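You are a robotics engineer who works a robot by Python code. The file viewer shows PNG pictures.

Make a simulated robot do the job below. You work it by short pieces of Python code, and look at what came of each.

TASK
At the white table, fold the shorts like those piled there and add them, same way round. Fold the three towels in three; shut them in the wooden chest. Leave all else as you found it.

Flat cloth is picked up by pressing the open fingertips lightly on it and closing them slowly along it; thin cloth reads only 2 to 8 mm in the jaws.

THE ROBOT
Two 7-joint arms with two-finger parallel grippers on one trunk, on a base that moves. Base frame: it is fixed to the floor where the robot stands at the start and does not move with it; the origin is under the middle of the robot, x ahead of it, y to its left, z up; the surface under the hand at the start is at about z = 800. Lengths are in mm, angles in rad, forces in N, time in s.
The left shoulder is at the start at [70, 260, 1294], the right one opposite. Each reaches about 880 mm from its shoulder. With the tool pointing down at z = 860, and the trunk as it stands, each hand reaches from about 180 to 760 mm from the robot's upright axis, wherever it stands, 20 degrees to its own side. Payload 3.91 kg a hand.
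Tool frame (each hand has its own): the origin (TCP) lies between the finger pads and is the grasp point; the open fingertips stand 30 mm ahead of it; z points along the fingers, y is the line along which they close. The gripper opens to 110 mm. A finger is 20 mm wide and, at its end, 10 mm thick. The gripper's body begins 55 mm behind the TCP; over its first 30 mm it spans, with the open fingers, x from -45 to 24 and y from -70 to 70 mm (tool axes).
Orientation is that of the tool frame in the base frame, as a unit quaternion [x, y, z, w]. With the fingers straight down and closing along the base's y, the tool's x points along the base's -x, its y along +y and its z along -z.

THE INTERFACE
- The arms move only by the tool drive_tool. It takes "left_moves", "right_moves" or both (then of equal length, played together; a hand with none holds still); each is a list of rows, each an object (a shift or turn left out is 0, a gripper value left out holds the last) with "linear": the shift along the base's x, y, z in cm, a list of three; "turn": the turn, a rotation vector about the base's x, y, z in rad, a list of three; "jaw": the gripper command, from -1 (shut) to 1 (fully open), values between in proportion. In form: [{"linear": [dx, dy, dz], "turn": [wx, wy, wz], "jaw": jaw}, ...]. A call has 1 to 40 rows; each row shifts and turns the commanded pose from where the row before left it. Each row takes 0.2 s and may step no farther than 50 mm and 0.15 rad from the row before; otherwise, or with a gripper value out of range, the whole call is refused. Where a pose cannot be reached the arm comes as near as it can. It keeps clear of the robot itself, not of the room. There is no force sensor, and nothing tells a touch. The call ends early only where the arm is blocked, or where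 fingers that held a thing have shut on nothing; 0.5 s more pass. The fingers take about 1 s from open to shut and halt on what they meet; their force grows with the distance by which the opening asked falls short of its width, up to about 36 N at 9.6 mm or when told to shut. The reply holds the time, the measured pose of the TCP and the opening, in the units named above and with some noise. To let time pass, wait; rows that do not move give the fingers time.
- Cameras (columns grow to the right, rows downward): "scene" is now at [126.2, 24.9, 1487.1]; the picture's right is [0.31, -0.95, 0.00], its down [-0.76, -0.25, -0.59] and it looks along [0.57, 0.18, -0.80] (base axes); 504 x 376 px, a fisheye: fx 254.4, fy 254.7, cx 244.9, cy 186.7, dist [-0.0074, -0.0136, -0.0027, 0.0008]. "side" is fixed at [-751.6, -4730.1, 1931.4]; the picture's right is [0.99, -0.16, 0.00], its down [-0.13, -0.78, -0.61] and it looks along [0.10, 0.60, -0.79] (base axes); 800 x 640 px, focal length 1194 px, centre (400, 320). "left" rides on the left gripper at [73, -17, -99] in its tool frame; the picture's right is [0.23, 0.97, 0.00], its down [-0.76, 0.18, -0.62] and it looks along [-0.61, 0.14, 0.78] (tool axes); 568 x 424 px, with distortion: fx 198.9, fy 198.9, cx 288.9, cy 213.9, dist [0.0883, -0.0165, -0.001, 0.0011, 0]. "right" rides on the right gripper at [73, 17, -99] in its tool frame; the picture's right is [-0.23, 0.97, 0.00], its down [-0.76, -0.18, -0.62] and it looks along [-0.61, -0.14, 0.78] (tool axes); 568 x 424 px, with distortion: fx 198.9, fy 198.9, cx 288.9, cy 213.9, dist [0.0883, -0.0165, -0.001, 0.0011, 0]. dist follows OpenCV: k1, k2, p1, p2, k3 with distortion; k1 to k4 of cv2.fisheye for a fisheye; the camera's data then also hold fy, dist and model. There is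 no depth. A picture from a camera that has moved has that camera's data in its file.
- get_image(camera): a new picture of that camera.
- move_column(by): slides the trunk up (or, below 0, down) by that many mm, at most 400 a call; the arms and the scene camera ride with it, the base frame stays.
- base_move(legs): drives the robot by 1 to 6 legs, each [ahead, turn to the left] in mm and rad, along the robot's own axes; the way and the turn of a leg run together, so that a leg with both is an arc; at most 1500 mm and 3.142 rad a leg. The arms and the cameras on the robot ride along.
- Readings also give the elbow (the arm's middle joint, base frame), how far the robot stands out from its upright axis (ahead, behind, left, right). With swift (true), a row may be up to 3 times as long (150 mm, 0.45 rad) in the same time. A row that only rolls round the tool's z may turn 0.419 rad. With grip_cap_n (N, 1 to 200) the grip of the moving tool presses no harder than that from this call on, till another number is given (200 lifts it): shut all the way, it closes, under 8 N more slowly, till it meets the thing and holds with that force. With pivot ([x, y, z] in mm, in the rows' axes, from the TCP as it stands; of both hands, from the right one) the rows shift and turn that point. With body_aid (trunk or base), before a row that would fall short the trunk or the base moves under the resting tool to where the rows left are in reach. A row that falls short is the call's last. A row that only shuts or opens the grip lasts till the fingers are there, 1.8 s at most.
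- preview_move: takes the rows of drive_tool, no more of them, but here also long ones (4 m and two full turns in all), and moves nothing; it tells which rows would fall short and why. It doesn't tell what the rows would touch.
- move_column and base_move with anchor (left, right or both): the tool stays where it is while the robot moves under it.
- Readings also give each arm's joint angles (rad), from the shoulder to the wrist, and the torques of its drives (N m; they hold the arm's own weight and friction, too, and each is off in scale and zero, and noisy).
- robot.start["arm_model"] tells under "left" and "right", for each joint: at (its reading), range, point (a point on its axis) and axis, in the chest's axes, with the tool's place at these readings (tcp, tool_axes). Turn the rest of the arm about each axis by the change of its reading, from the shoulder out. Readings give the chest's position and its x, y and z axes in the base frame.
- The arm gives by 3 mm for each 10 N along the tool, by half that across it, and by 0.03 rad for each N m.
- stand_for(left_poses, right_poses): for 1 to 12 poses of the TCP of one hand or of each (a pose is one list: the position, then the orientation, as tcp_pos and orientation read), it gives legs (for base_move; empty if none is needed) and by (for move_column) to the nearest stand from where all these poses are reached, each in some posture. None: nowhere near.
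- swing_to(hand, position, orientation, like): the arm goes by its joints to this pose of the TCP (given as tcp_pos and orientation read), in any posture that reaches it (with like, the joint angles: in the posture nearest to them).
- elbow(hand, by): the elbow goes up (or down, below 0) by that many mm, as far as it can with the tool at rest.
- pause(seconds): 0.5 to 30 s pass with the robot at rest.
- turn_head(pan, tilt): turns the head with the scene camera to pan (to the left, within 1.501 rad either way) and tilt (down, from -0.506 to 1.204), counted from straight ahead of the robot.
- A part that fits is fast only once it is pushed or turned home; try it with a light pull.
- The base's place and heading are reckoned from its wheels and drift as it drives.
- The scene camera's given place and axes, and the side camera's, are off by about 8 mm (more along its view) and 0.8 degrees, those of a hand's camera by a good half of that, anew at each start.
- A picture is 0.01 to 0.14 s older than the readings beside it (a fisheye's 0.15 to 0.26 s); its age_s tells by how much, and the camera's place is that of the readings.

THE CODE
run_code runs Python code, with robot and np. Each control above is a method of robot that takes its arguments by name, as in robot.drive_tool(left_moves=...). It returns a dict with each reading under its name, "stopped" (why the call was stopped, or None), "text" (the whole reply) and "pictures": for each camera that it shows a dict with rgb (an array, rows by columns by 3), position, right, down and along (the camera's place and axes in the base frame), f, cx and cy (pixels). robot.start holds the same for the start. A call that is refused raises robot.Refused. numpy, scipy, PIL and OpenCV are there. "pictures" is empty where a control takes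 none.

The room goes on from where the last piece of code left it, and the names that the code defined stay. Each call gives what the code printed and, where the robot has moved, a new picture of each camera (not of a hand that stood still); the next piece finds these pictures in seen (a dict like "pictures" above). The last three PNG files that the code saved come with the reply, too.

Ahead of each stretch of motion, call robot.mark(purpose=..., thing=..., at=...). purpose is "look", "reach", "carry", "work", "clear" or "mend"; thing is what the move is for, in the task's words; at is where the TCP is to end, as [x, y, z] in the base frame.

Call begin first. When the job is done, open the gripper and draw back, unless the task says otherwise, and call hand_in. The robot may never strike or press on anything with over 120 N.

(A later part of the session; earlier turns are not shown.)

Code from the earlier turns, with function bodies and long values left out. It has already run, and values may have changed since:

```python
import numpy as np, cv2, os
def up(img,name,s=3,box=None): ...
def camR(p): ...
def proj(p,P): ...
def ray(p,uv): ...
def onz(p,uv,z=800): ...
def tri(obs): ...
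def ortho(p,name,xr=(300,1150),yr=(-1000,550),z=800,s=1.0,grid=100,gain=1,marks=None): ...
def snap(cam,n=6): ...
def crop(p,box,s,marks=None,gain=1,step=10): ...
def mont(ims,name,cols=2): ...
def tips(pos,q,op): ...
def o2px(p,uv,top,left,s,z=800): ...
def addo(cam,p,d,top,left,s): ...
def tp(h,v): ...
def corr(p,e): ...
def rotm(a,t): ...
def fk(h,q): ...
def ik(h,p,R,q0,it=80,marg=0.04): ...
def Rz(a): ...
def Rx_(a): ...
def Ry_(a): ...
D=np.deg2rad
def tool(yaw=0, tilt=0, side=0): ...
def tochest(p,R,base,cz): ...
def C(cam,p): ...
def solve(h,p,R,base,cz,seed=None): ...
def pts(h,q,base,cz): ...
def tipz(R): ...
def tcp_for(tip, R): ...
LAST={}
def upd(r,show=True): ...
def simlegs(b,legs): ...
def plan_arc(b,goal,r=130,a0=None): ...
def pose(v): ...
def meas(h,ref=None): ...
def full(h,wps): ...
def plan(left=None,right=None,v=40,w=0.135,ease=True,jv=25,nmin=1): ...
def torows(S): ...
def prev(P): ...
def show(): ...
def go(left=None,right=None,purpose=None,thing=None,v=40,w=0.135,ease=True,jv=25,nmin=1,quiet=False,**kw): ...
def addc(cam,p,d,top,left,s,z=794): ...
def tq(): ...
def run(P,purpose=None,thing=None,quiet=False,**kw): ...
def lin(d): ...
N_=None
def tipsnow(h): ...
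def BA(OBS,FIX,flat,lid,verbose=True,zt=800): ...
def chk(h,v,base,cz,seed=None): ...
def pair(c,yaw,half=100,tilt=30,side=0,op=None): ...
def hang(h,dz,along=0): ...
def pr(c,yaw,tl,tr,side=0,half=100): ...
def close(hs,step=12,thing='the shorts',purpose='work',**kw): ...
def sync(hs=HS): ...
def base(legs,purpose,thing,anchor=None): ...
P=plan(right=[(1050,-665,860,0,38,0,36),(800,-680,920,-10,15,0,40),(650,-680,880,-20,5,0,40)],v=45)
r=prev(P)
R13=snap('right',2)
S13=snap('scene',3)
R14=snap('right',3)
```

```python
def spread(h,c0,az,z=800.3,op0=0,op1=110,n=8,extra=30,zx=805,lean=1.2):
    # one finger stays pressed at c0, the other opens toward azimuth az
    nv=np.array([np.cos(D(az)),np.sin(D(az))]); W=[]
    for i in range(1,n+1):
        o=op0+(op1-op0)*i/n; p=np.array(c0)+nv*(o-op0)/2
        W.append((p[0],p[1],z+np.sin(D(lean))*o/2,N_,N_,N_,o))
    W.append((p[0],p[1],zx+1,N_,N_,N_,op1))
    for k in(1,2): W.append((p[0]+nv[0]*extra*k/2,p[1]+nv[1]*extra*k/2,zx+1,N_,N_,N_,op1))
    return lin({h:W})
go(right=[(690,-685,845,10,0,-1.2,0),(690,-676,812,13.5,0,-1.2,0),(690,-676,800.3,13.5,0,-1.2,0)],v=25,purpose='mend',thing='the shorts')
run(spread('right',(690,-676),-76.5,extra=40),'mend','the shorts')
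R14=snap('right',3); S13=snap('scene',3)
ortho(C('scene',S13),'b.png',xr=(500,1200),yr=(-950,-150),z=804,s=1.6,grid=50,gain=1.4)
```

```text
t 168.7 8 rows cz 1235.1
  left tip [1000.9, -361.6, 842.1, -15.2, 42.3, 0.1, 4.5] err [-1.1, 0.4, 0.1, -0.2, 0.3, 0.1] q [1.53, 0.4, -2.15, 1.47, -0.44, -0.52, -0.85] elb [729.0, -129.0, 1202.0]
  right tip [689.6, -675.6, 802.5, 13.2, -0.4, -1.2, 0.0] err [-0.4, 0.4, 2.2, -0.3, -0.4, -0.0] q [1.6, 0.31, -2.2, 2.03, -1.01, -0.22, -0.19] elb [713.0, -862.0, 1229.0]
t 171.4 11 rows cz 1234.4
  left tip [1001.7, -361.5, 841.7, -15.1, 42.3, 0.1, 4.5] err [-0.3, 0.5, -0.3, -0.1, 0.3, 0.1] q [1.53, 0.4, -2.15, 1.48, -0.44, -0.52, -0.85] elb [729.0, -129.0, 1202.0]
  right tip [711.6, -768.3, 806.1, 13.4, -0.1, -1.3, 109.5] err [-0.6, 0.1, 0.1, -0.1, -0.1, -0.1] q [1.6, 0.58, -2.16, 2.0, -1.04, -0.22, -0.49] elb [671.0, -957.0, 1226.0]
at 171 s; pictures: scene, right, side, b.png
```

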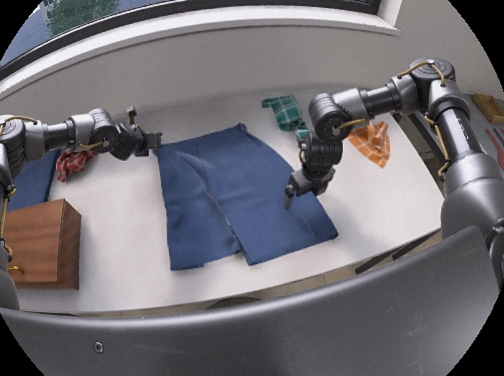

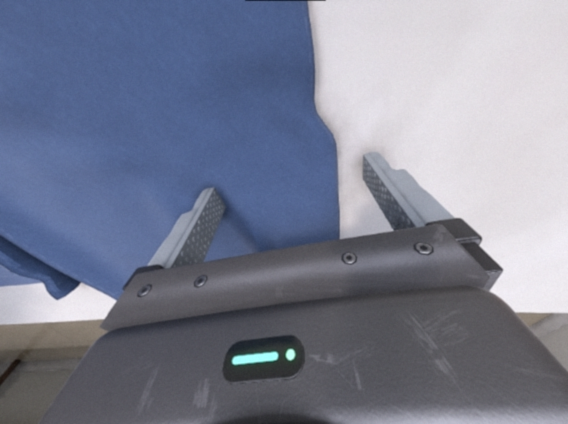

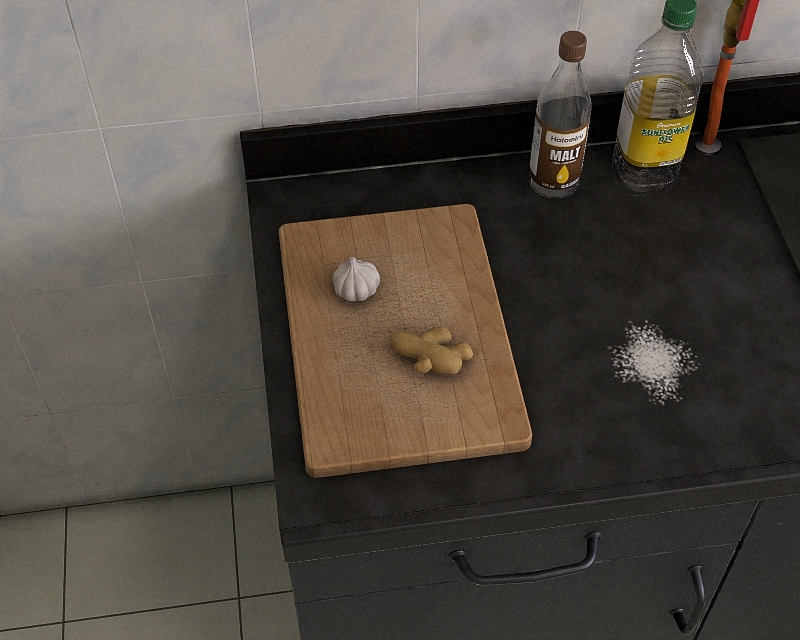

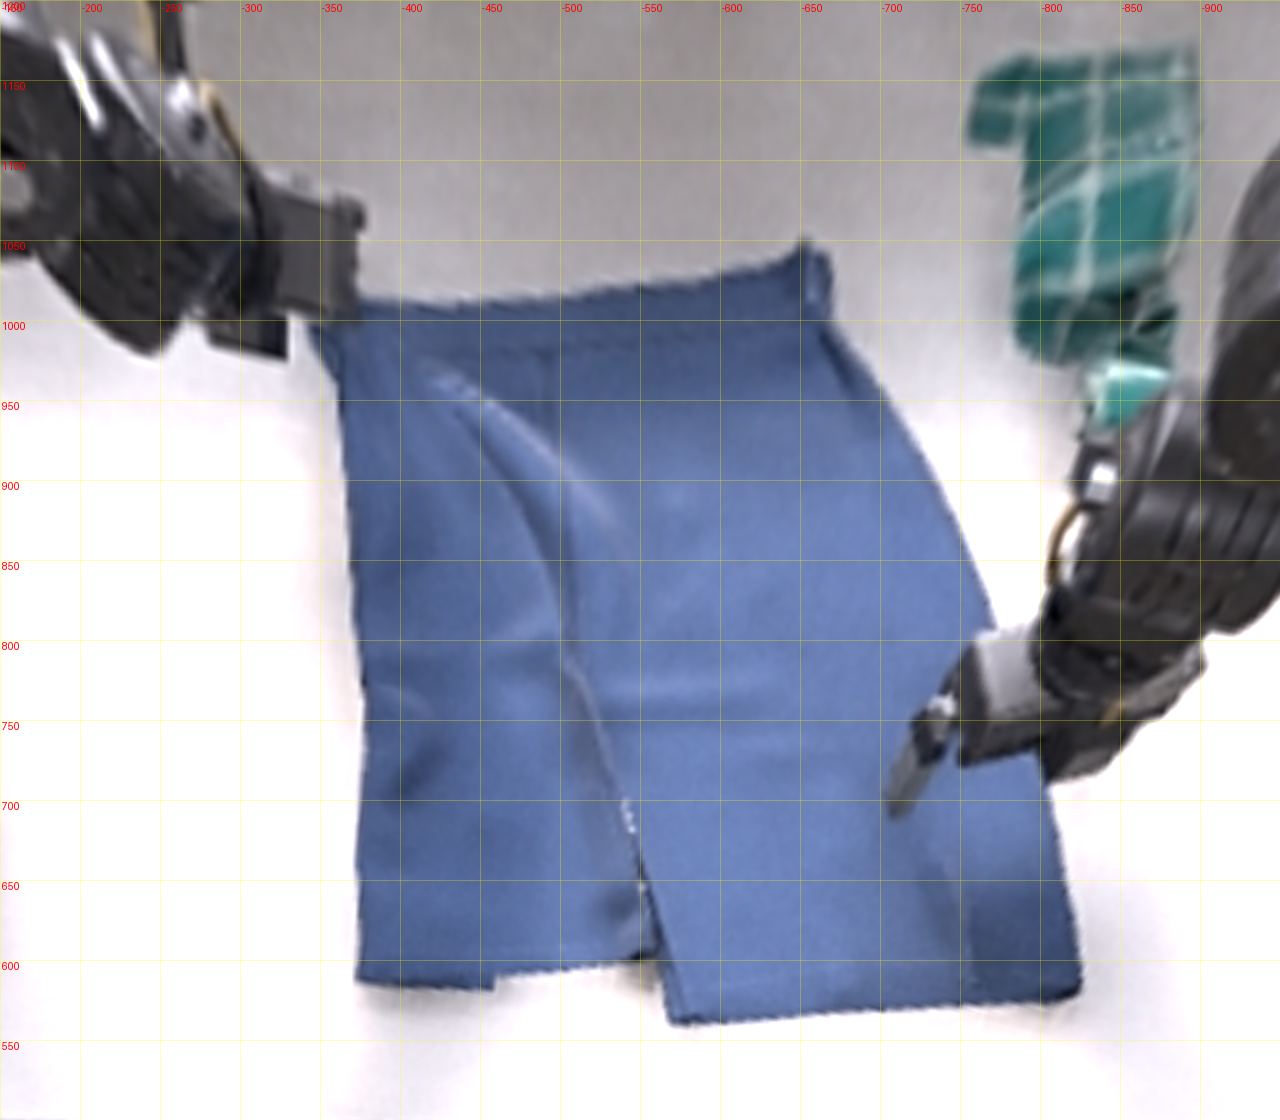

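```python
P=plan(right=[(700,-745,850,5,0,0,100),(650,-610,895,-35,0,0,60),(628,-535,865,-60,0,0,56)],v=35)
r=prev(P)
if 'every row is in reach' in r['text']:
    run(P,'mend','the shorts')
    R14=snap('right',3)
    ortho(C('right',R14),'a.png',xr=(540,780),yr=(-640,-340),z=806,s=4.5,grid=25,gain=1.7)
    crop(R14,(100,0,460,270),4,gain=1.6,step=0).save('b.png')
```

```text
12 rows; every row is in reach
t 174.3 12 rows cz 1234.8
  left tip [1001.6, -361.8, 841.7, -15.1, 42.3, 0.1, 4.5] err [-0.4, 0.2, -0.3, -0.1, 0.3, 0.1] q [1.53, 0.4, -2.15, 1.47, -0.44, -0.52, -0.85] elb [729.0, -129.0, 1202.0]
  right tip [627.7, -534.8, 865.3, -60.0, 0.1, 0.1, 55.6] err [-0.3, 0.2, 0.3, -0.0, 0.1, 0.1] q [1.64, -0.04, -1.96, 2.12, -1.2, -0.14, 1.56] elb [726.0, -727.0, 1250.0]
at 174 s; pictures: scene, right, side, a.png, b.png
```

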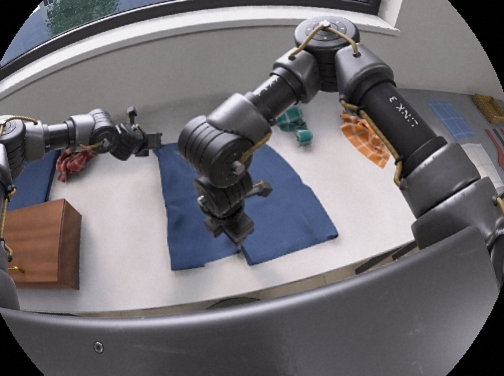

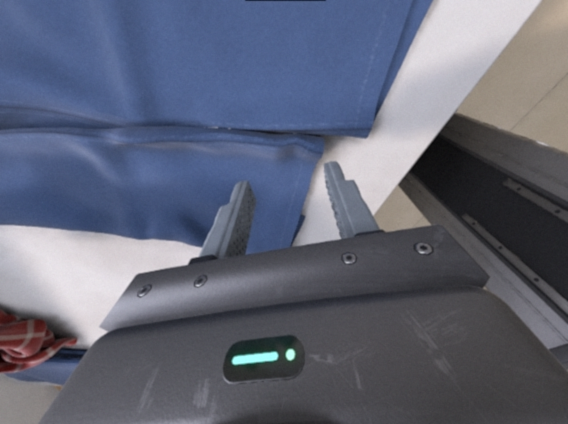

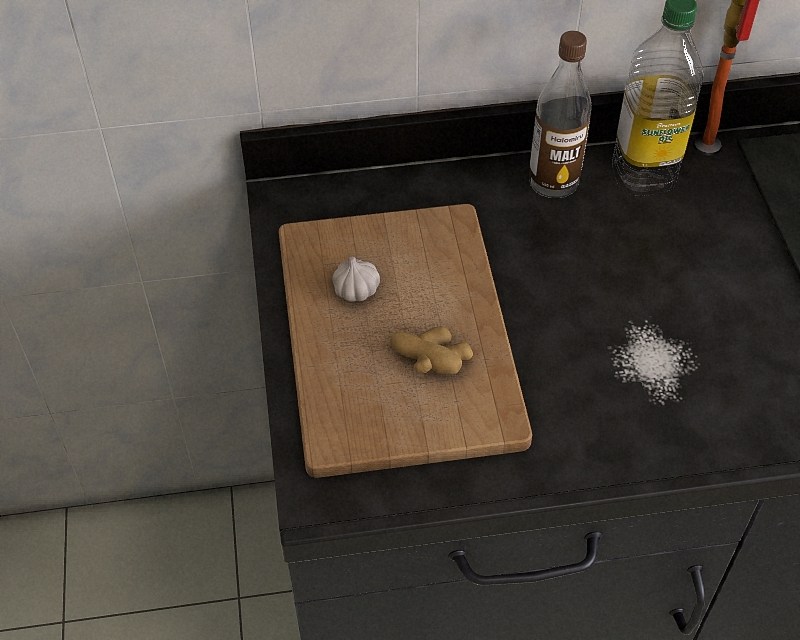

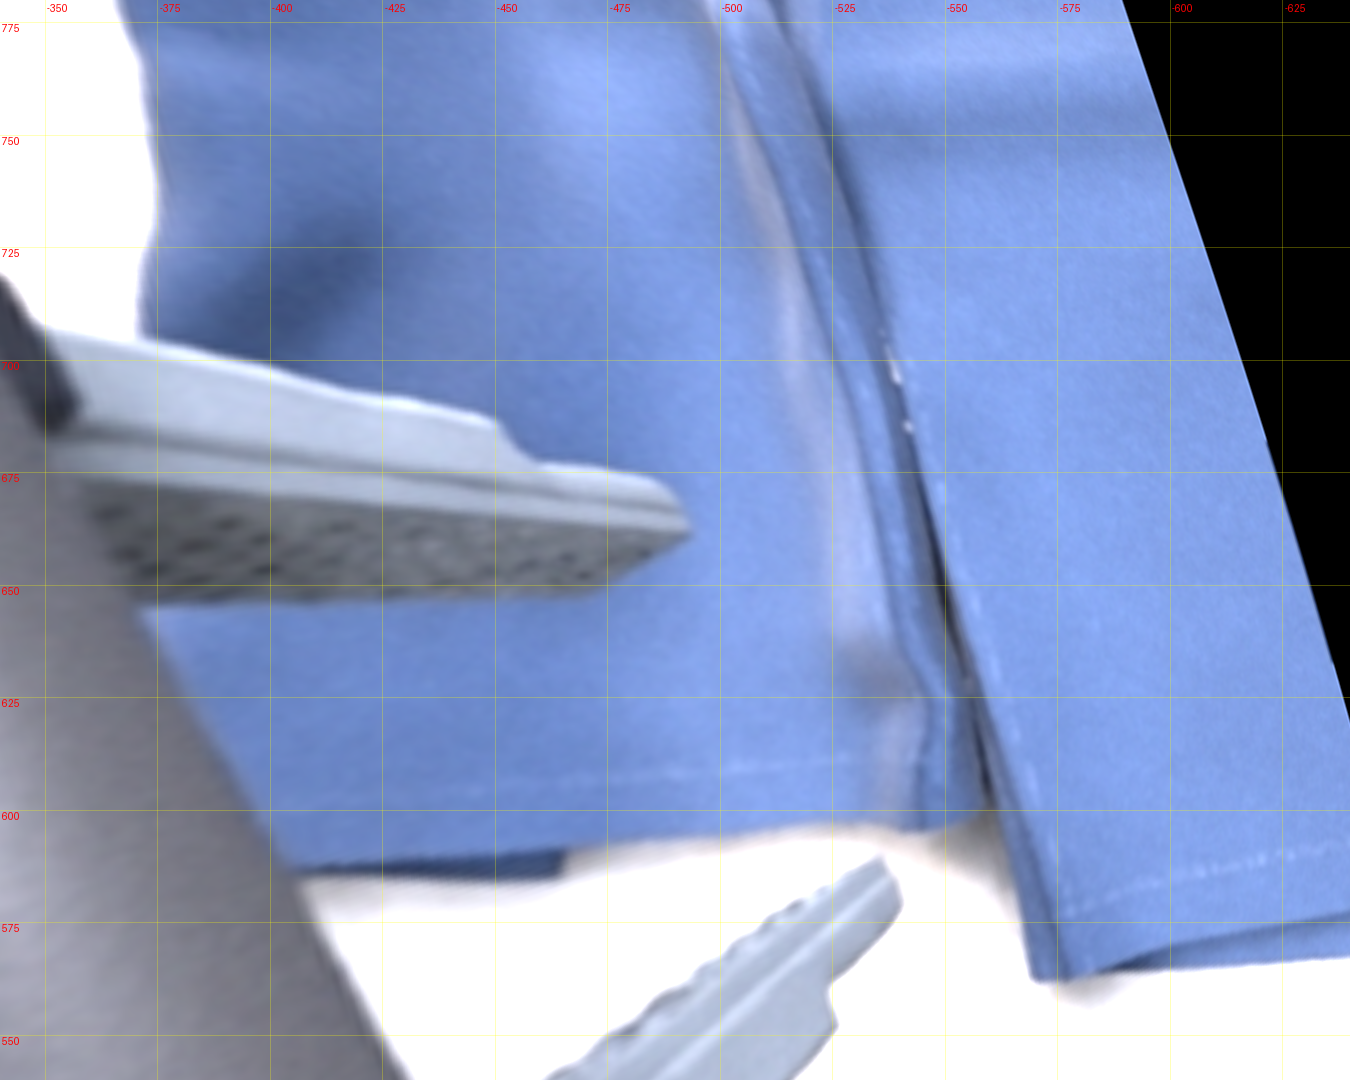

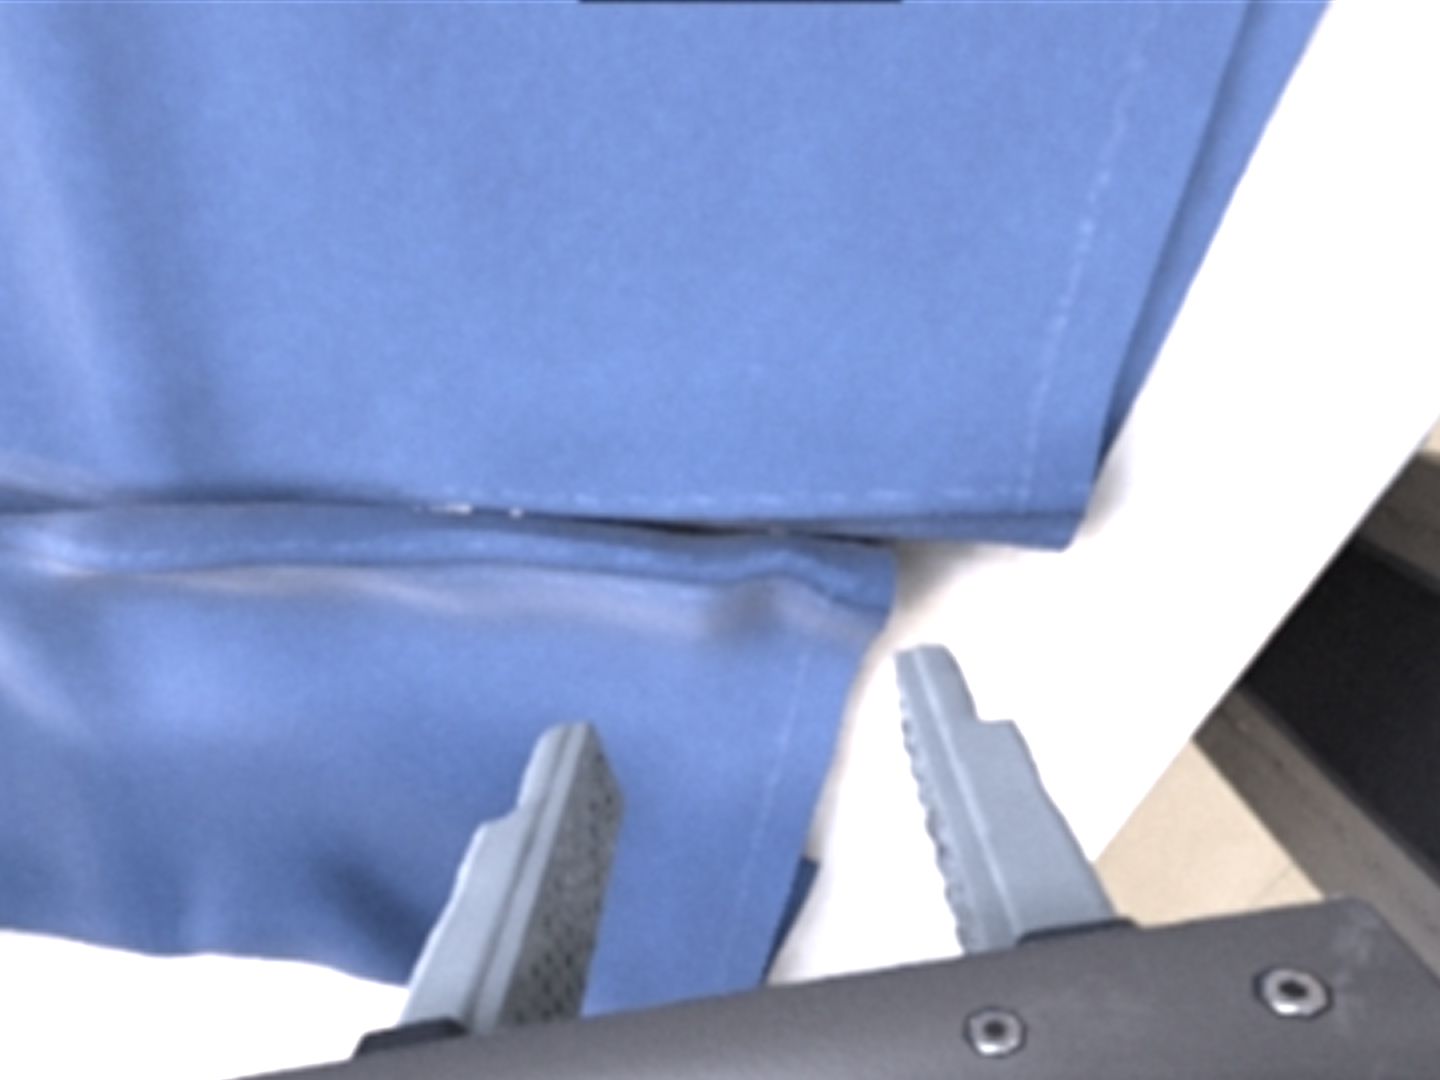

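```python
go(right=[(631,-529,825,-80,0,0,40),(631,-529,800.2,-84,0,0,40)],v=22,purpose='reach',thing='the shorts')
close(['right'])
P=plan(left=[(1002,-385,885,-18,42,0,0),(1004,-480,945,-28,44,0,0),(1008,-590,900,-38,48,0,0),(1010,-632,850,-40,48,0,0)],
       right=[(628,-515,905,-84,0,0,0),(622,-560,1045,-85,10,0,0),(618,-715,975,-85,20,0,0),(617,-790,875,-85,25,0,0)],v=26)
r=prev(P)
if 'every row is in reach' in r['text'] and LAST['right_opening']>1.5:
    run(P,'work','the shorts')
    S13=snap('scene',3); R14=snap('right',2); L14=snap('left',2)
    ortho(C('scene',S13),'a.png',xr=(500,1200),yr=(-950,-350),z=804,s=1.6,grid=50,gain=1.4)
    mont([crop(R14,(0,0,568,300),2.2,gain=1.3,step=0),crop(L14,(0,0,568,300),2.2,gain=1.6,step=0)],'b.png',1)
```

```text
t 175.9 6 rows cz 1235.0
  left tip [1001.2, -361.5, 842.1, -15.1, 42.3, 0.1, 4.5] err [-0.8, 0.5, 0.1, -0.1, 0.3, 0.1] q [1.53, 0.4, -2.15, 1.47, -0.44, -0.52, -0.85] elb [729.0, -129.0, 1202.0]
  right tip [630.4, -528.2, 802.6, -84.0, -0.2, 0.0, 39.5] err [-0.6, 0.8, 2.4, 0.0, -0.2, 0.0] q [1.48, -0.05, -2.02, 1.98, -1.19, -0.25, 1.86] elb [723.0, -724.0, 1189.0]
t 182.3 4 rows cz 1234.8
  left tip [1001.2, -361.8, 842.0, -15.1, 42.3, 0.1, 4.5] err [-0.8, 0.2, 0.0, -0.1, 0.3, 0.1] q [1.53, 0.4, -2.15, 1.47, -0.44, -0.52, -0.85] elb [729.0, -129.0, 1202.0]
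  right tip [630.6, -528.0, 802.8, -84.3, -0.2, -0.1, 7.7] err [-0.4, 1.0, 2.6, -0.3, -0.2, -0.1] q [1.48, -0.05, -2.02, 1.98, -1.19, -0.25, 1.86] elb [723.0, -725.0, 1189.0]
24 rows; every row is in reach
t 187.6 24 rows cz 1234.5
  left tip [1009.4, -632.7, 849.3, -40.1, 48.4, -0.4, 4.5] err [-0.6, -0.7, -0.7, -0.1, 0.4, -0.4] q [1.42, -0.1, -2.12, 0.96, -0.29, -0.23, -1.12] elb [732.0, -315.0, 1162.0]
  right tip [617.3, -790.3, 875.1, -85.0, 24.8, 0.1, 2.4] err [0.3, -0.3, 0.1, 0.0, -0.2, 0.1] q [1.78, 0.15, -2.37, 2.43, -1.28, -0.22, 2.05] elb [720.0, -807.0, 1291.0]
at 188 s; pictures: scene, right, left, side, a.png, b.png
```

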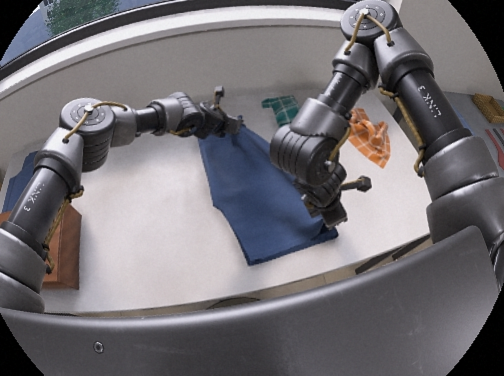

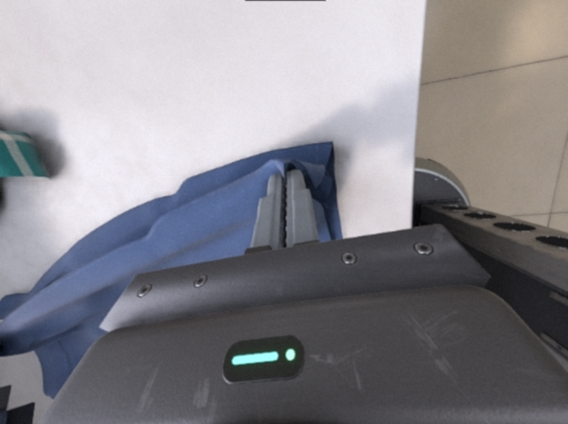

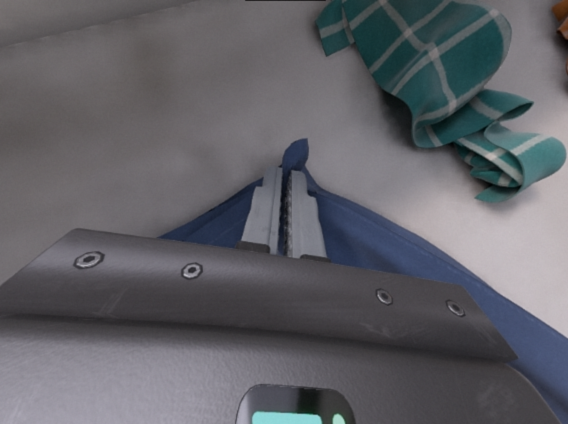

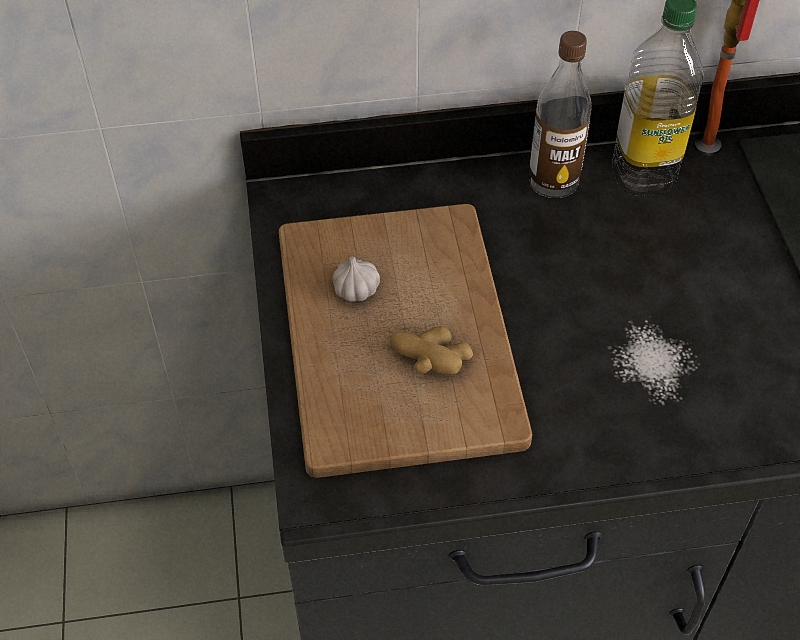

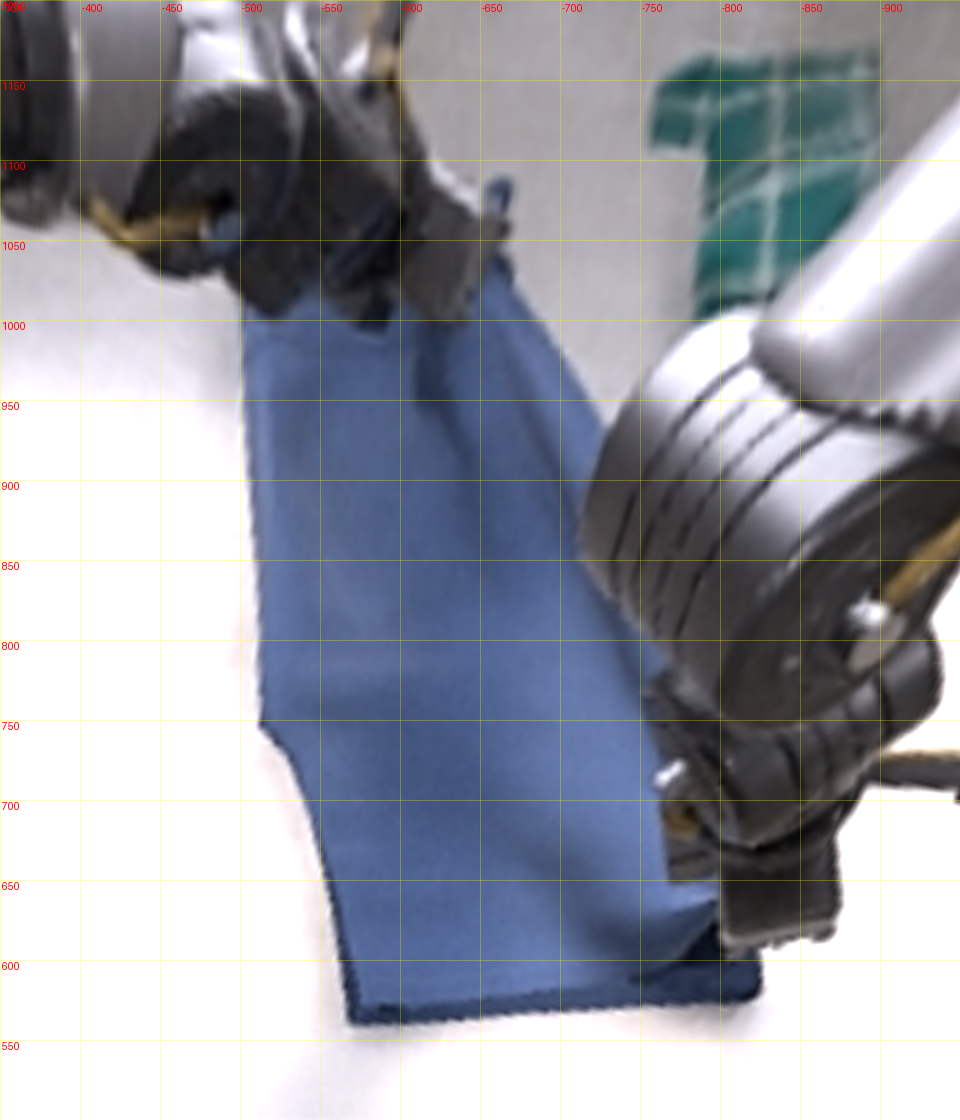

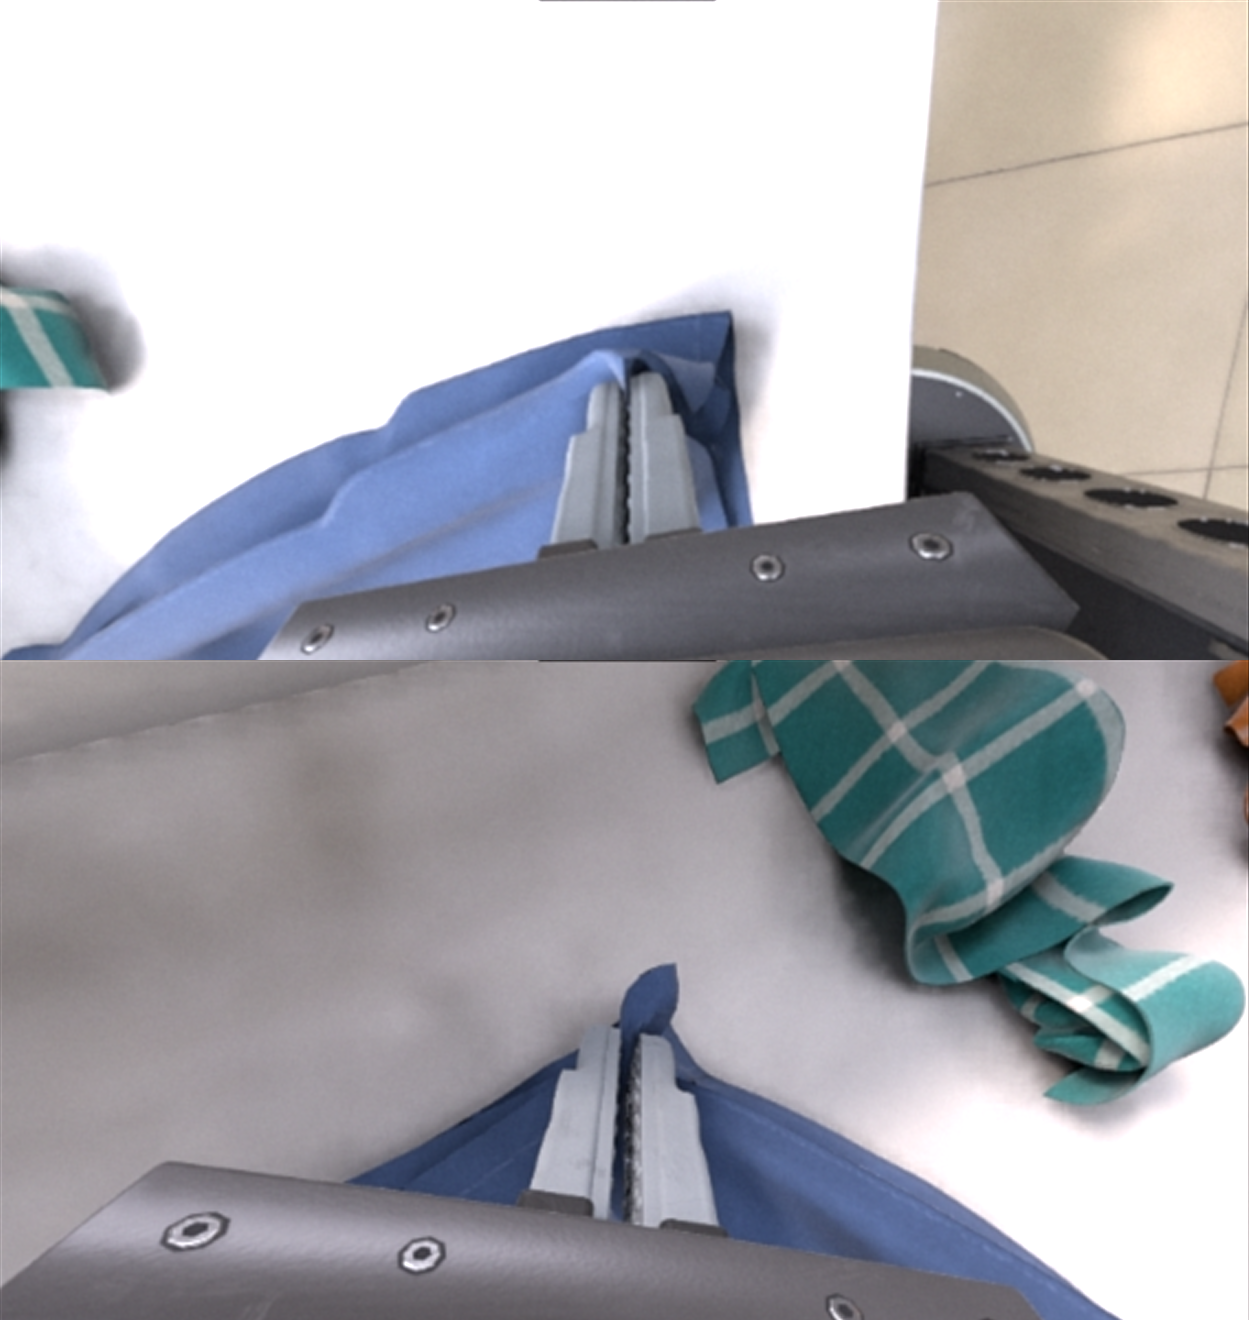

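```python
go(left=[(1009,-641,828,-40,42,0,0),(1008,-644,815,-40,36,0,0)],right=[(615,-808,840,-85,15,0,0),(613,-813,813,-85,5,0,0)],v=16,purpose='work',thing='the shorts')
go(left=[(1008,-644,817,N_,N_,N_,36),(995,-630,865,-42,35,0,50),(880,-470,940,-70,20,0,80)],right=[(613,-813,815,N_,N_,N_,40),(618,-815,865,-85,5,0,50),(720,-840,930,-85,5,0,80)],v=32,jv=14,purpose='clear',thing='the shorts')
S13=snap('scene',3); R14=snap('right',2); L14=snap('left',2)
ortho(C('scene',S13),'a.png',xr=(500,1100),yr=(-950,-400),z=804,s=2,grid=50,gain=1.4)
ortho(C('left',L14),'b.png',xr=(500,1100),yr=(-950,-400),z=804,s=2,grid=50,gain=1.7)
ortho(C('right',R14),'c.png',xr=(500,1100),yr=(-950,-400),z=804,s=2,grid=50,gain=1.4)
```

```text
t 189.3 6 rows cz 1233.7
  left tip [1006.7, -645.0, 816.3, -40.3, 36.6, -0.4, 4.5] err [-1.3, -1.0, 1.3, -0.3, 0.6, -0.4] q [1.35, -0.31, -2.16, 0.52, -0.5, 0.1, -1.14] elb [702.0, -391.0, 1140.0]
  right tip [613.2, -812.7, 813.5, -85.1, 4.9, 0.3, 2.4] err [0.2, 0.3, 0.5, -0.1, -0.1, 0.3] q [1.59, 0.69, -2.24, 2.34, -1.15, -0.44, 1.45] elb [647.0, -992.0, 1220.0]
t 197.8 13 rows cz 1233.3
  left tip [879.6, -469.8, 939.8, -69.8, 20.3, -0.1, 79.8] err [-0.4, 0.2, -0.2, 0.2, 0.3, -0.1] q [1.79, 0.27, -2.04, 1.58, -0.8, 0.16, -1.38] elb [736.0, -179.0, 1301.0]
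  right tip [719.8, -839.5, 929.6, -85.1, 4.8, 0.0, 80.1] err [-0.2, 0.5, -0.4, -0.1, -0.2, 0.0] q [1.92, 0.75, -2.14, 2.13, -1.24, 0.01, 1.19] elb [621.0, -1008.0, 1317.0]
at 198 s; pictures: scene, right, left, side, a.png, b.png, c.png
```

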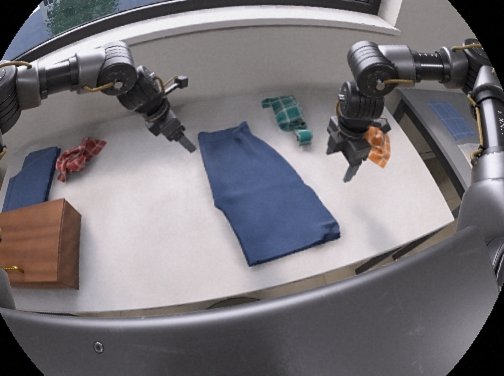

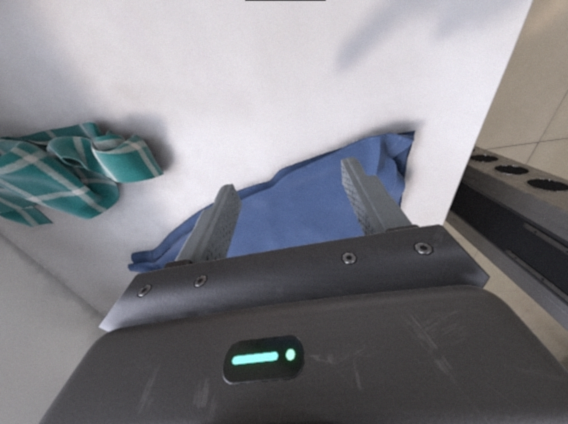

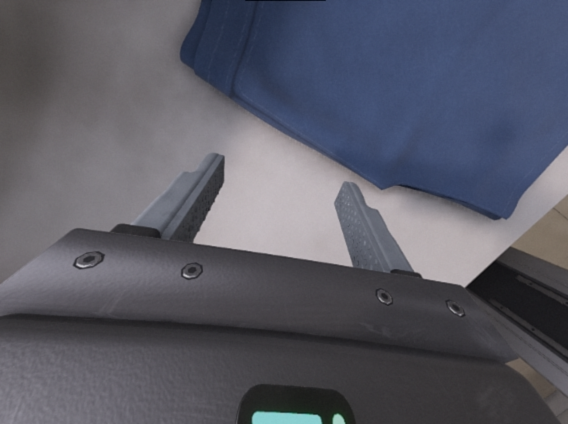

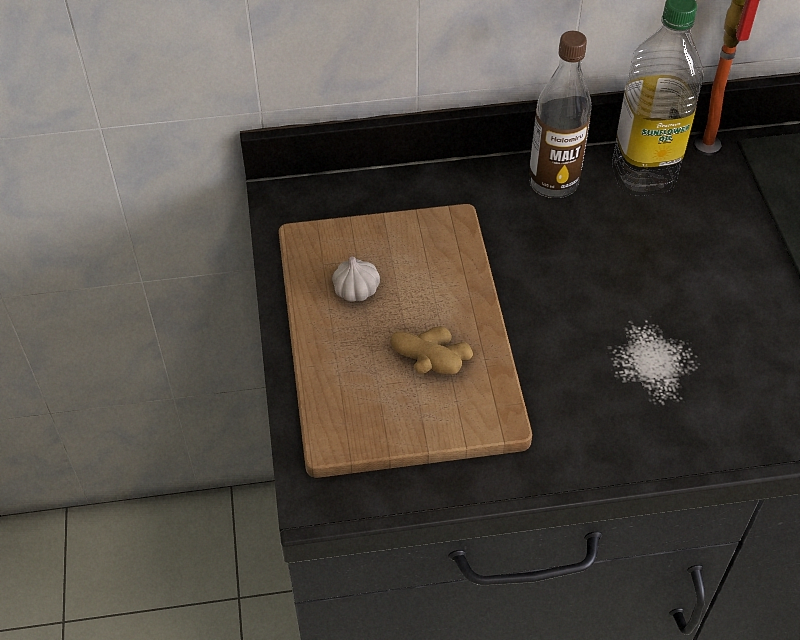

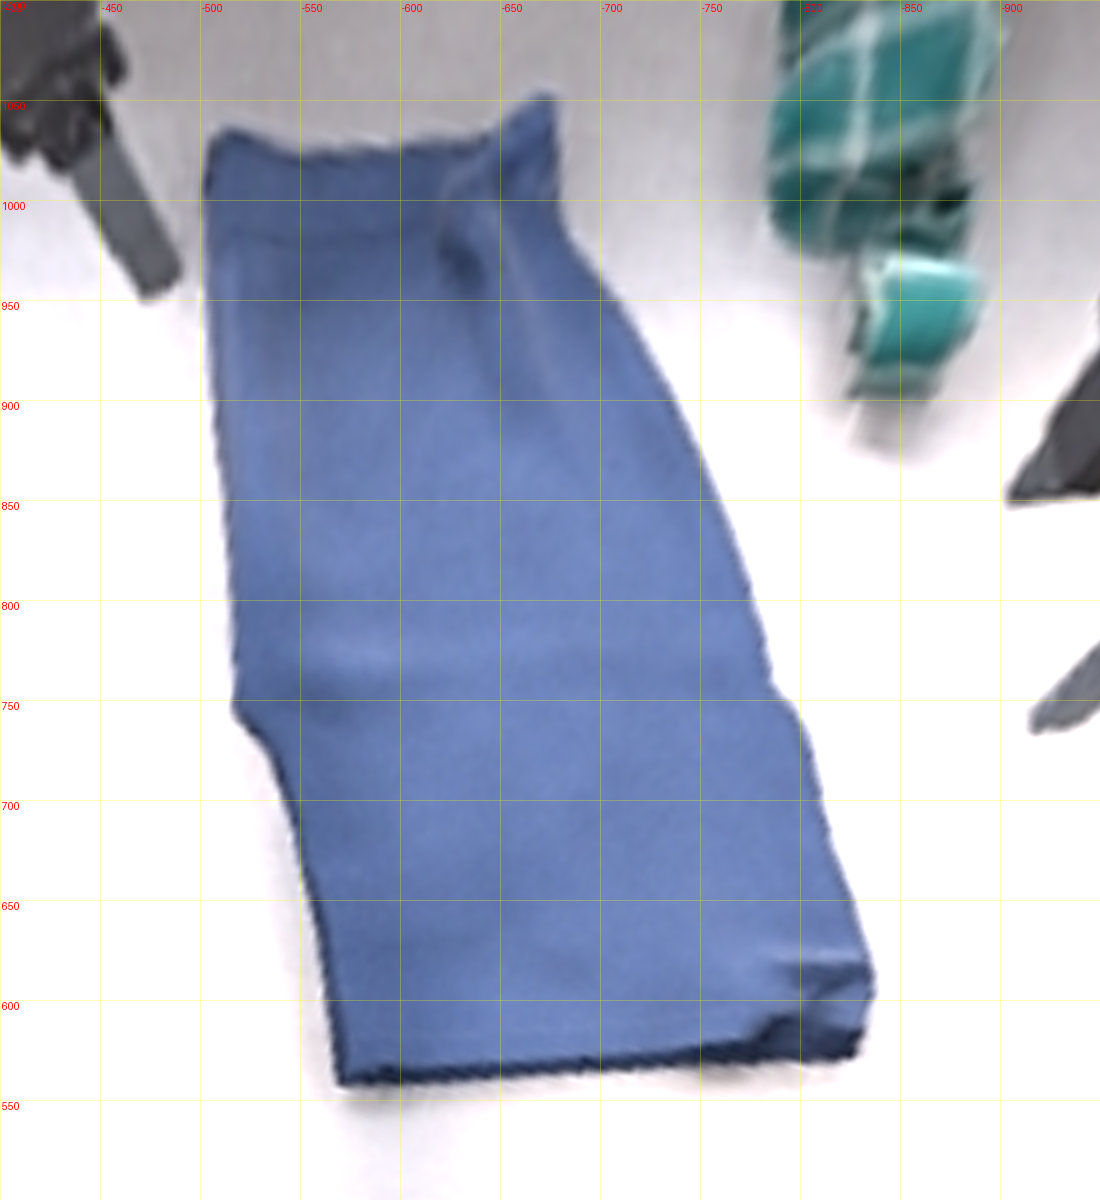

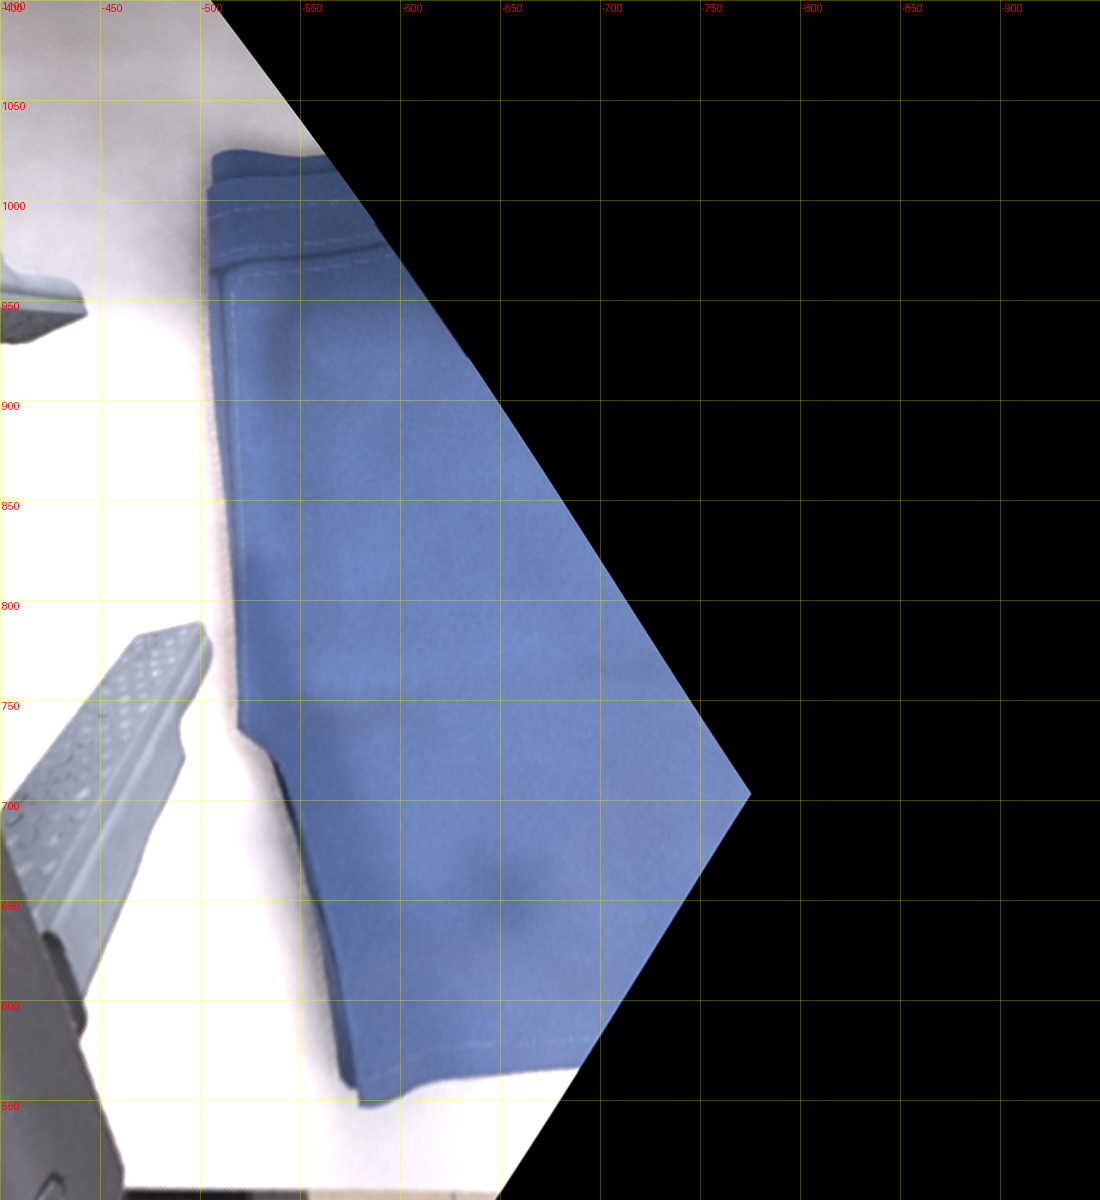

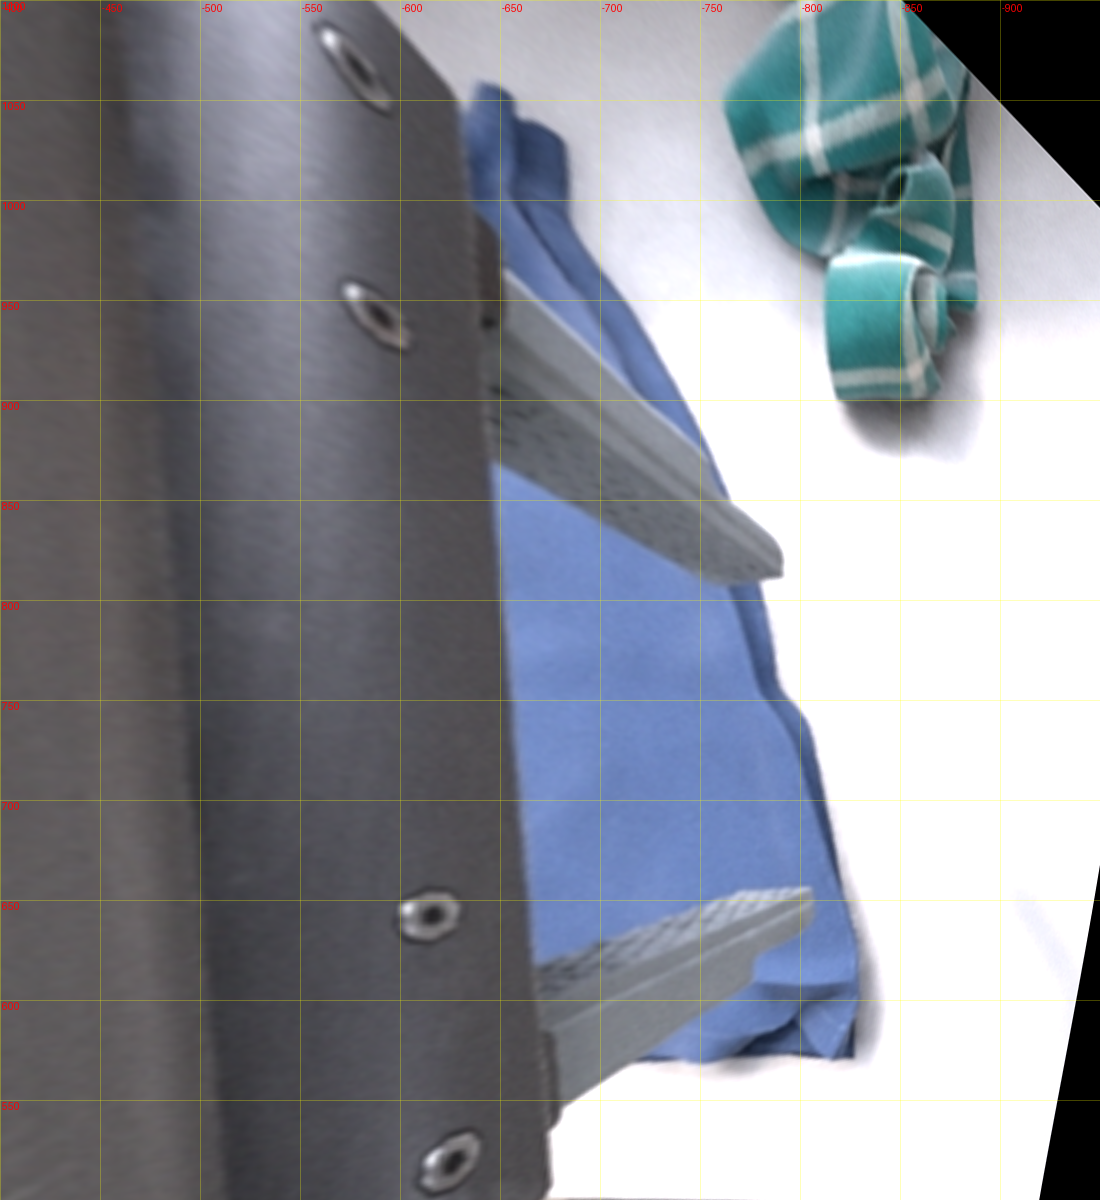

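```python
P=plan(left=[(790,-545,875,-84,32,0,100),(760,-573,828,-86.7,33,0,100)],right=[(755,-785,875,-86,18,0,100),(771,-757,826,-86.7,22,0,100)],v=30)
r=prev(P)
if 'every row is in reach' in r['text']:
    run(P,'reach','the shorts')
    go(left=[(760,-573,805.5)],right=[(771,-757,803.8)],v=10)
    L14=snap('left',2);R14=snap('right',2)
    mont([crop(R14,(120,40,460,270),2.3,gain=1.4,step=0),crop(L14,(120,40,460,270),2.3,gain=1.6,step=0)],'a.png')
```

```text
9 rows; every row is in reach
t 200.0 9 rows cz 1232.6
  left tip [759.6, -573.2, 827.3, -86.6, 33.4, -0.5, 99.8] err [-0.4, -0.2, -0.7, 0.1, 0.4, -0.5] q [1.49, 0.2, -2.06, 1.72, -0.49, -0.14, -1.62] elb [743.0, -204.0, 1187.0]
  right tip [770.9, -757.0, 825.8, -86.6, 21.6, -0.1, 100.1] err [-0.1, -0.0, -0.2, 0.1, -0.4, -0.1] q [1.64, 0.22, -2.21, 1.73, -1.32, -0.09, 1.4] elb [720.0, -831.0, 1240.0]
t 201.2 4 rows cz 1233.9
  left tip [760.0, -573.1, 809.5, -86.4, 33.7, -0.1, 99.8] err [0.0, -0.1, 4.0, 0.3, 0.7, -0.1] q [1.45, 0.19, -2.08, 1.68, -0.46, -0.15, -1.66] elb [740.0, -206.0, 1173.0]
  right tip [770.6, -756.6, 807.7, -86.7, 21.9, 0.1, 100.1] err [-0.4, 0.4, 3.9, 0.0, -0.1, 0.1] q [1.6, 0.2, -2.24, 1.69, -1.28, -0.11, 1.39] elb [722.0, -824.0, 1227.0]
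at 201 s; pictures: scene, right, left, side, a.png
```

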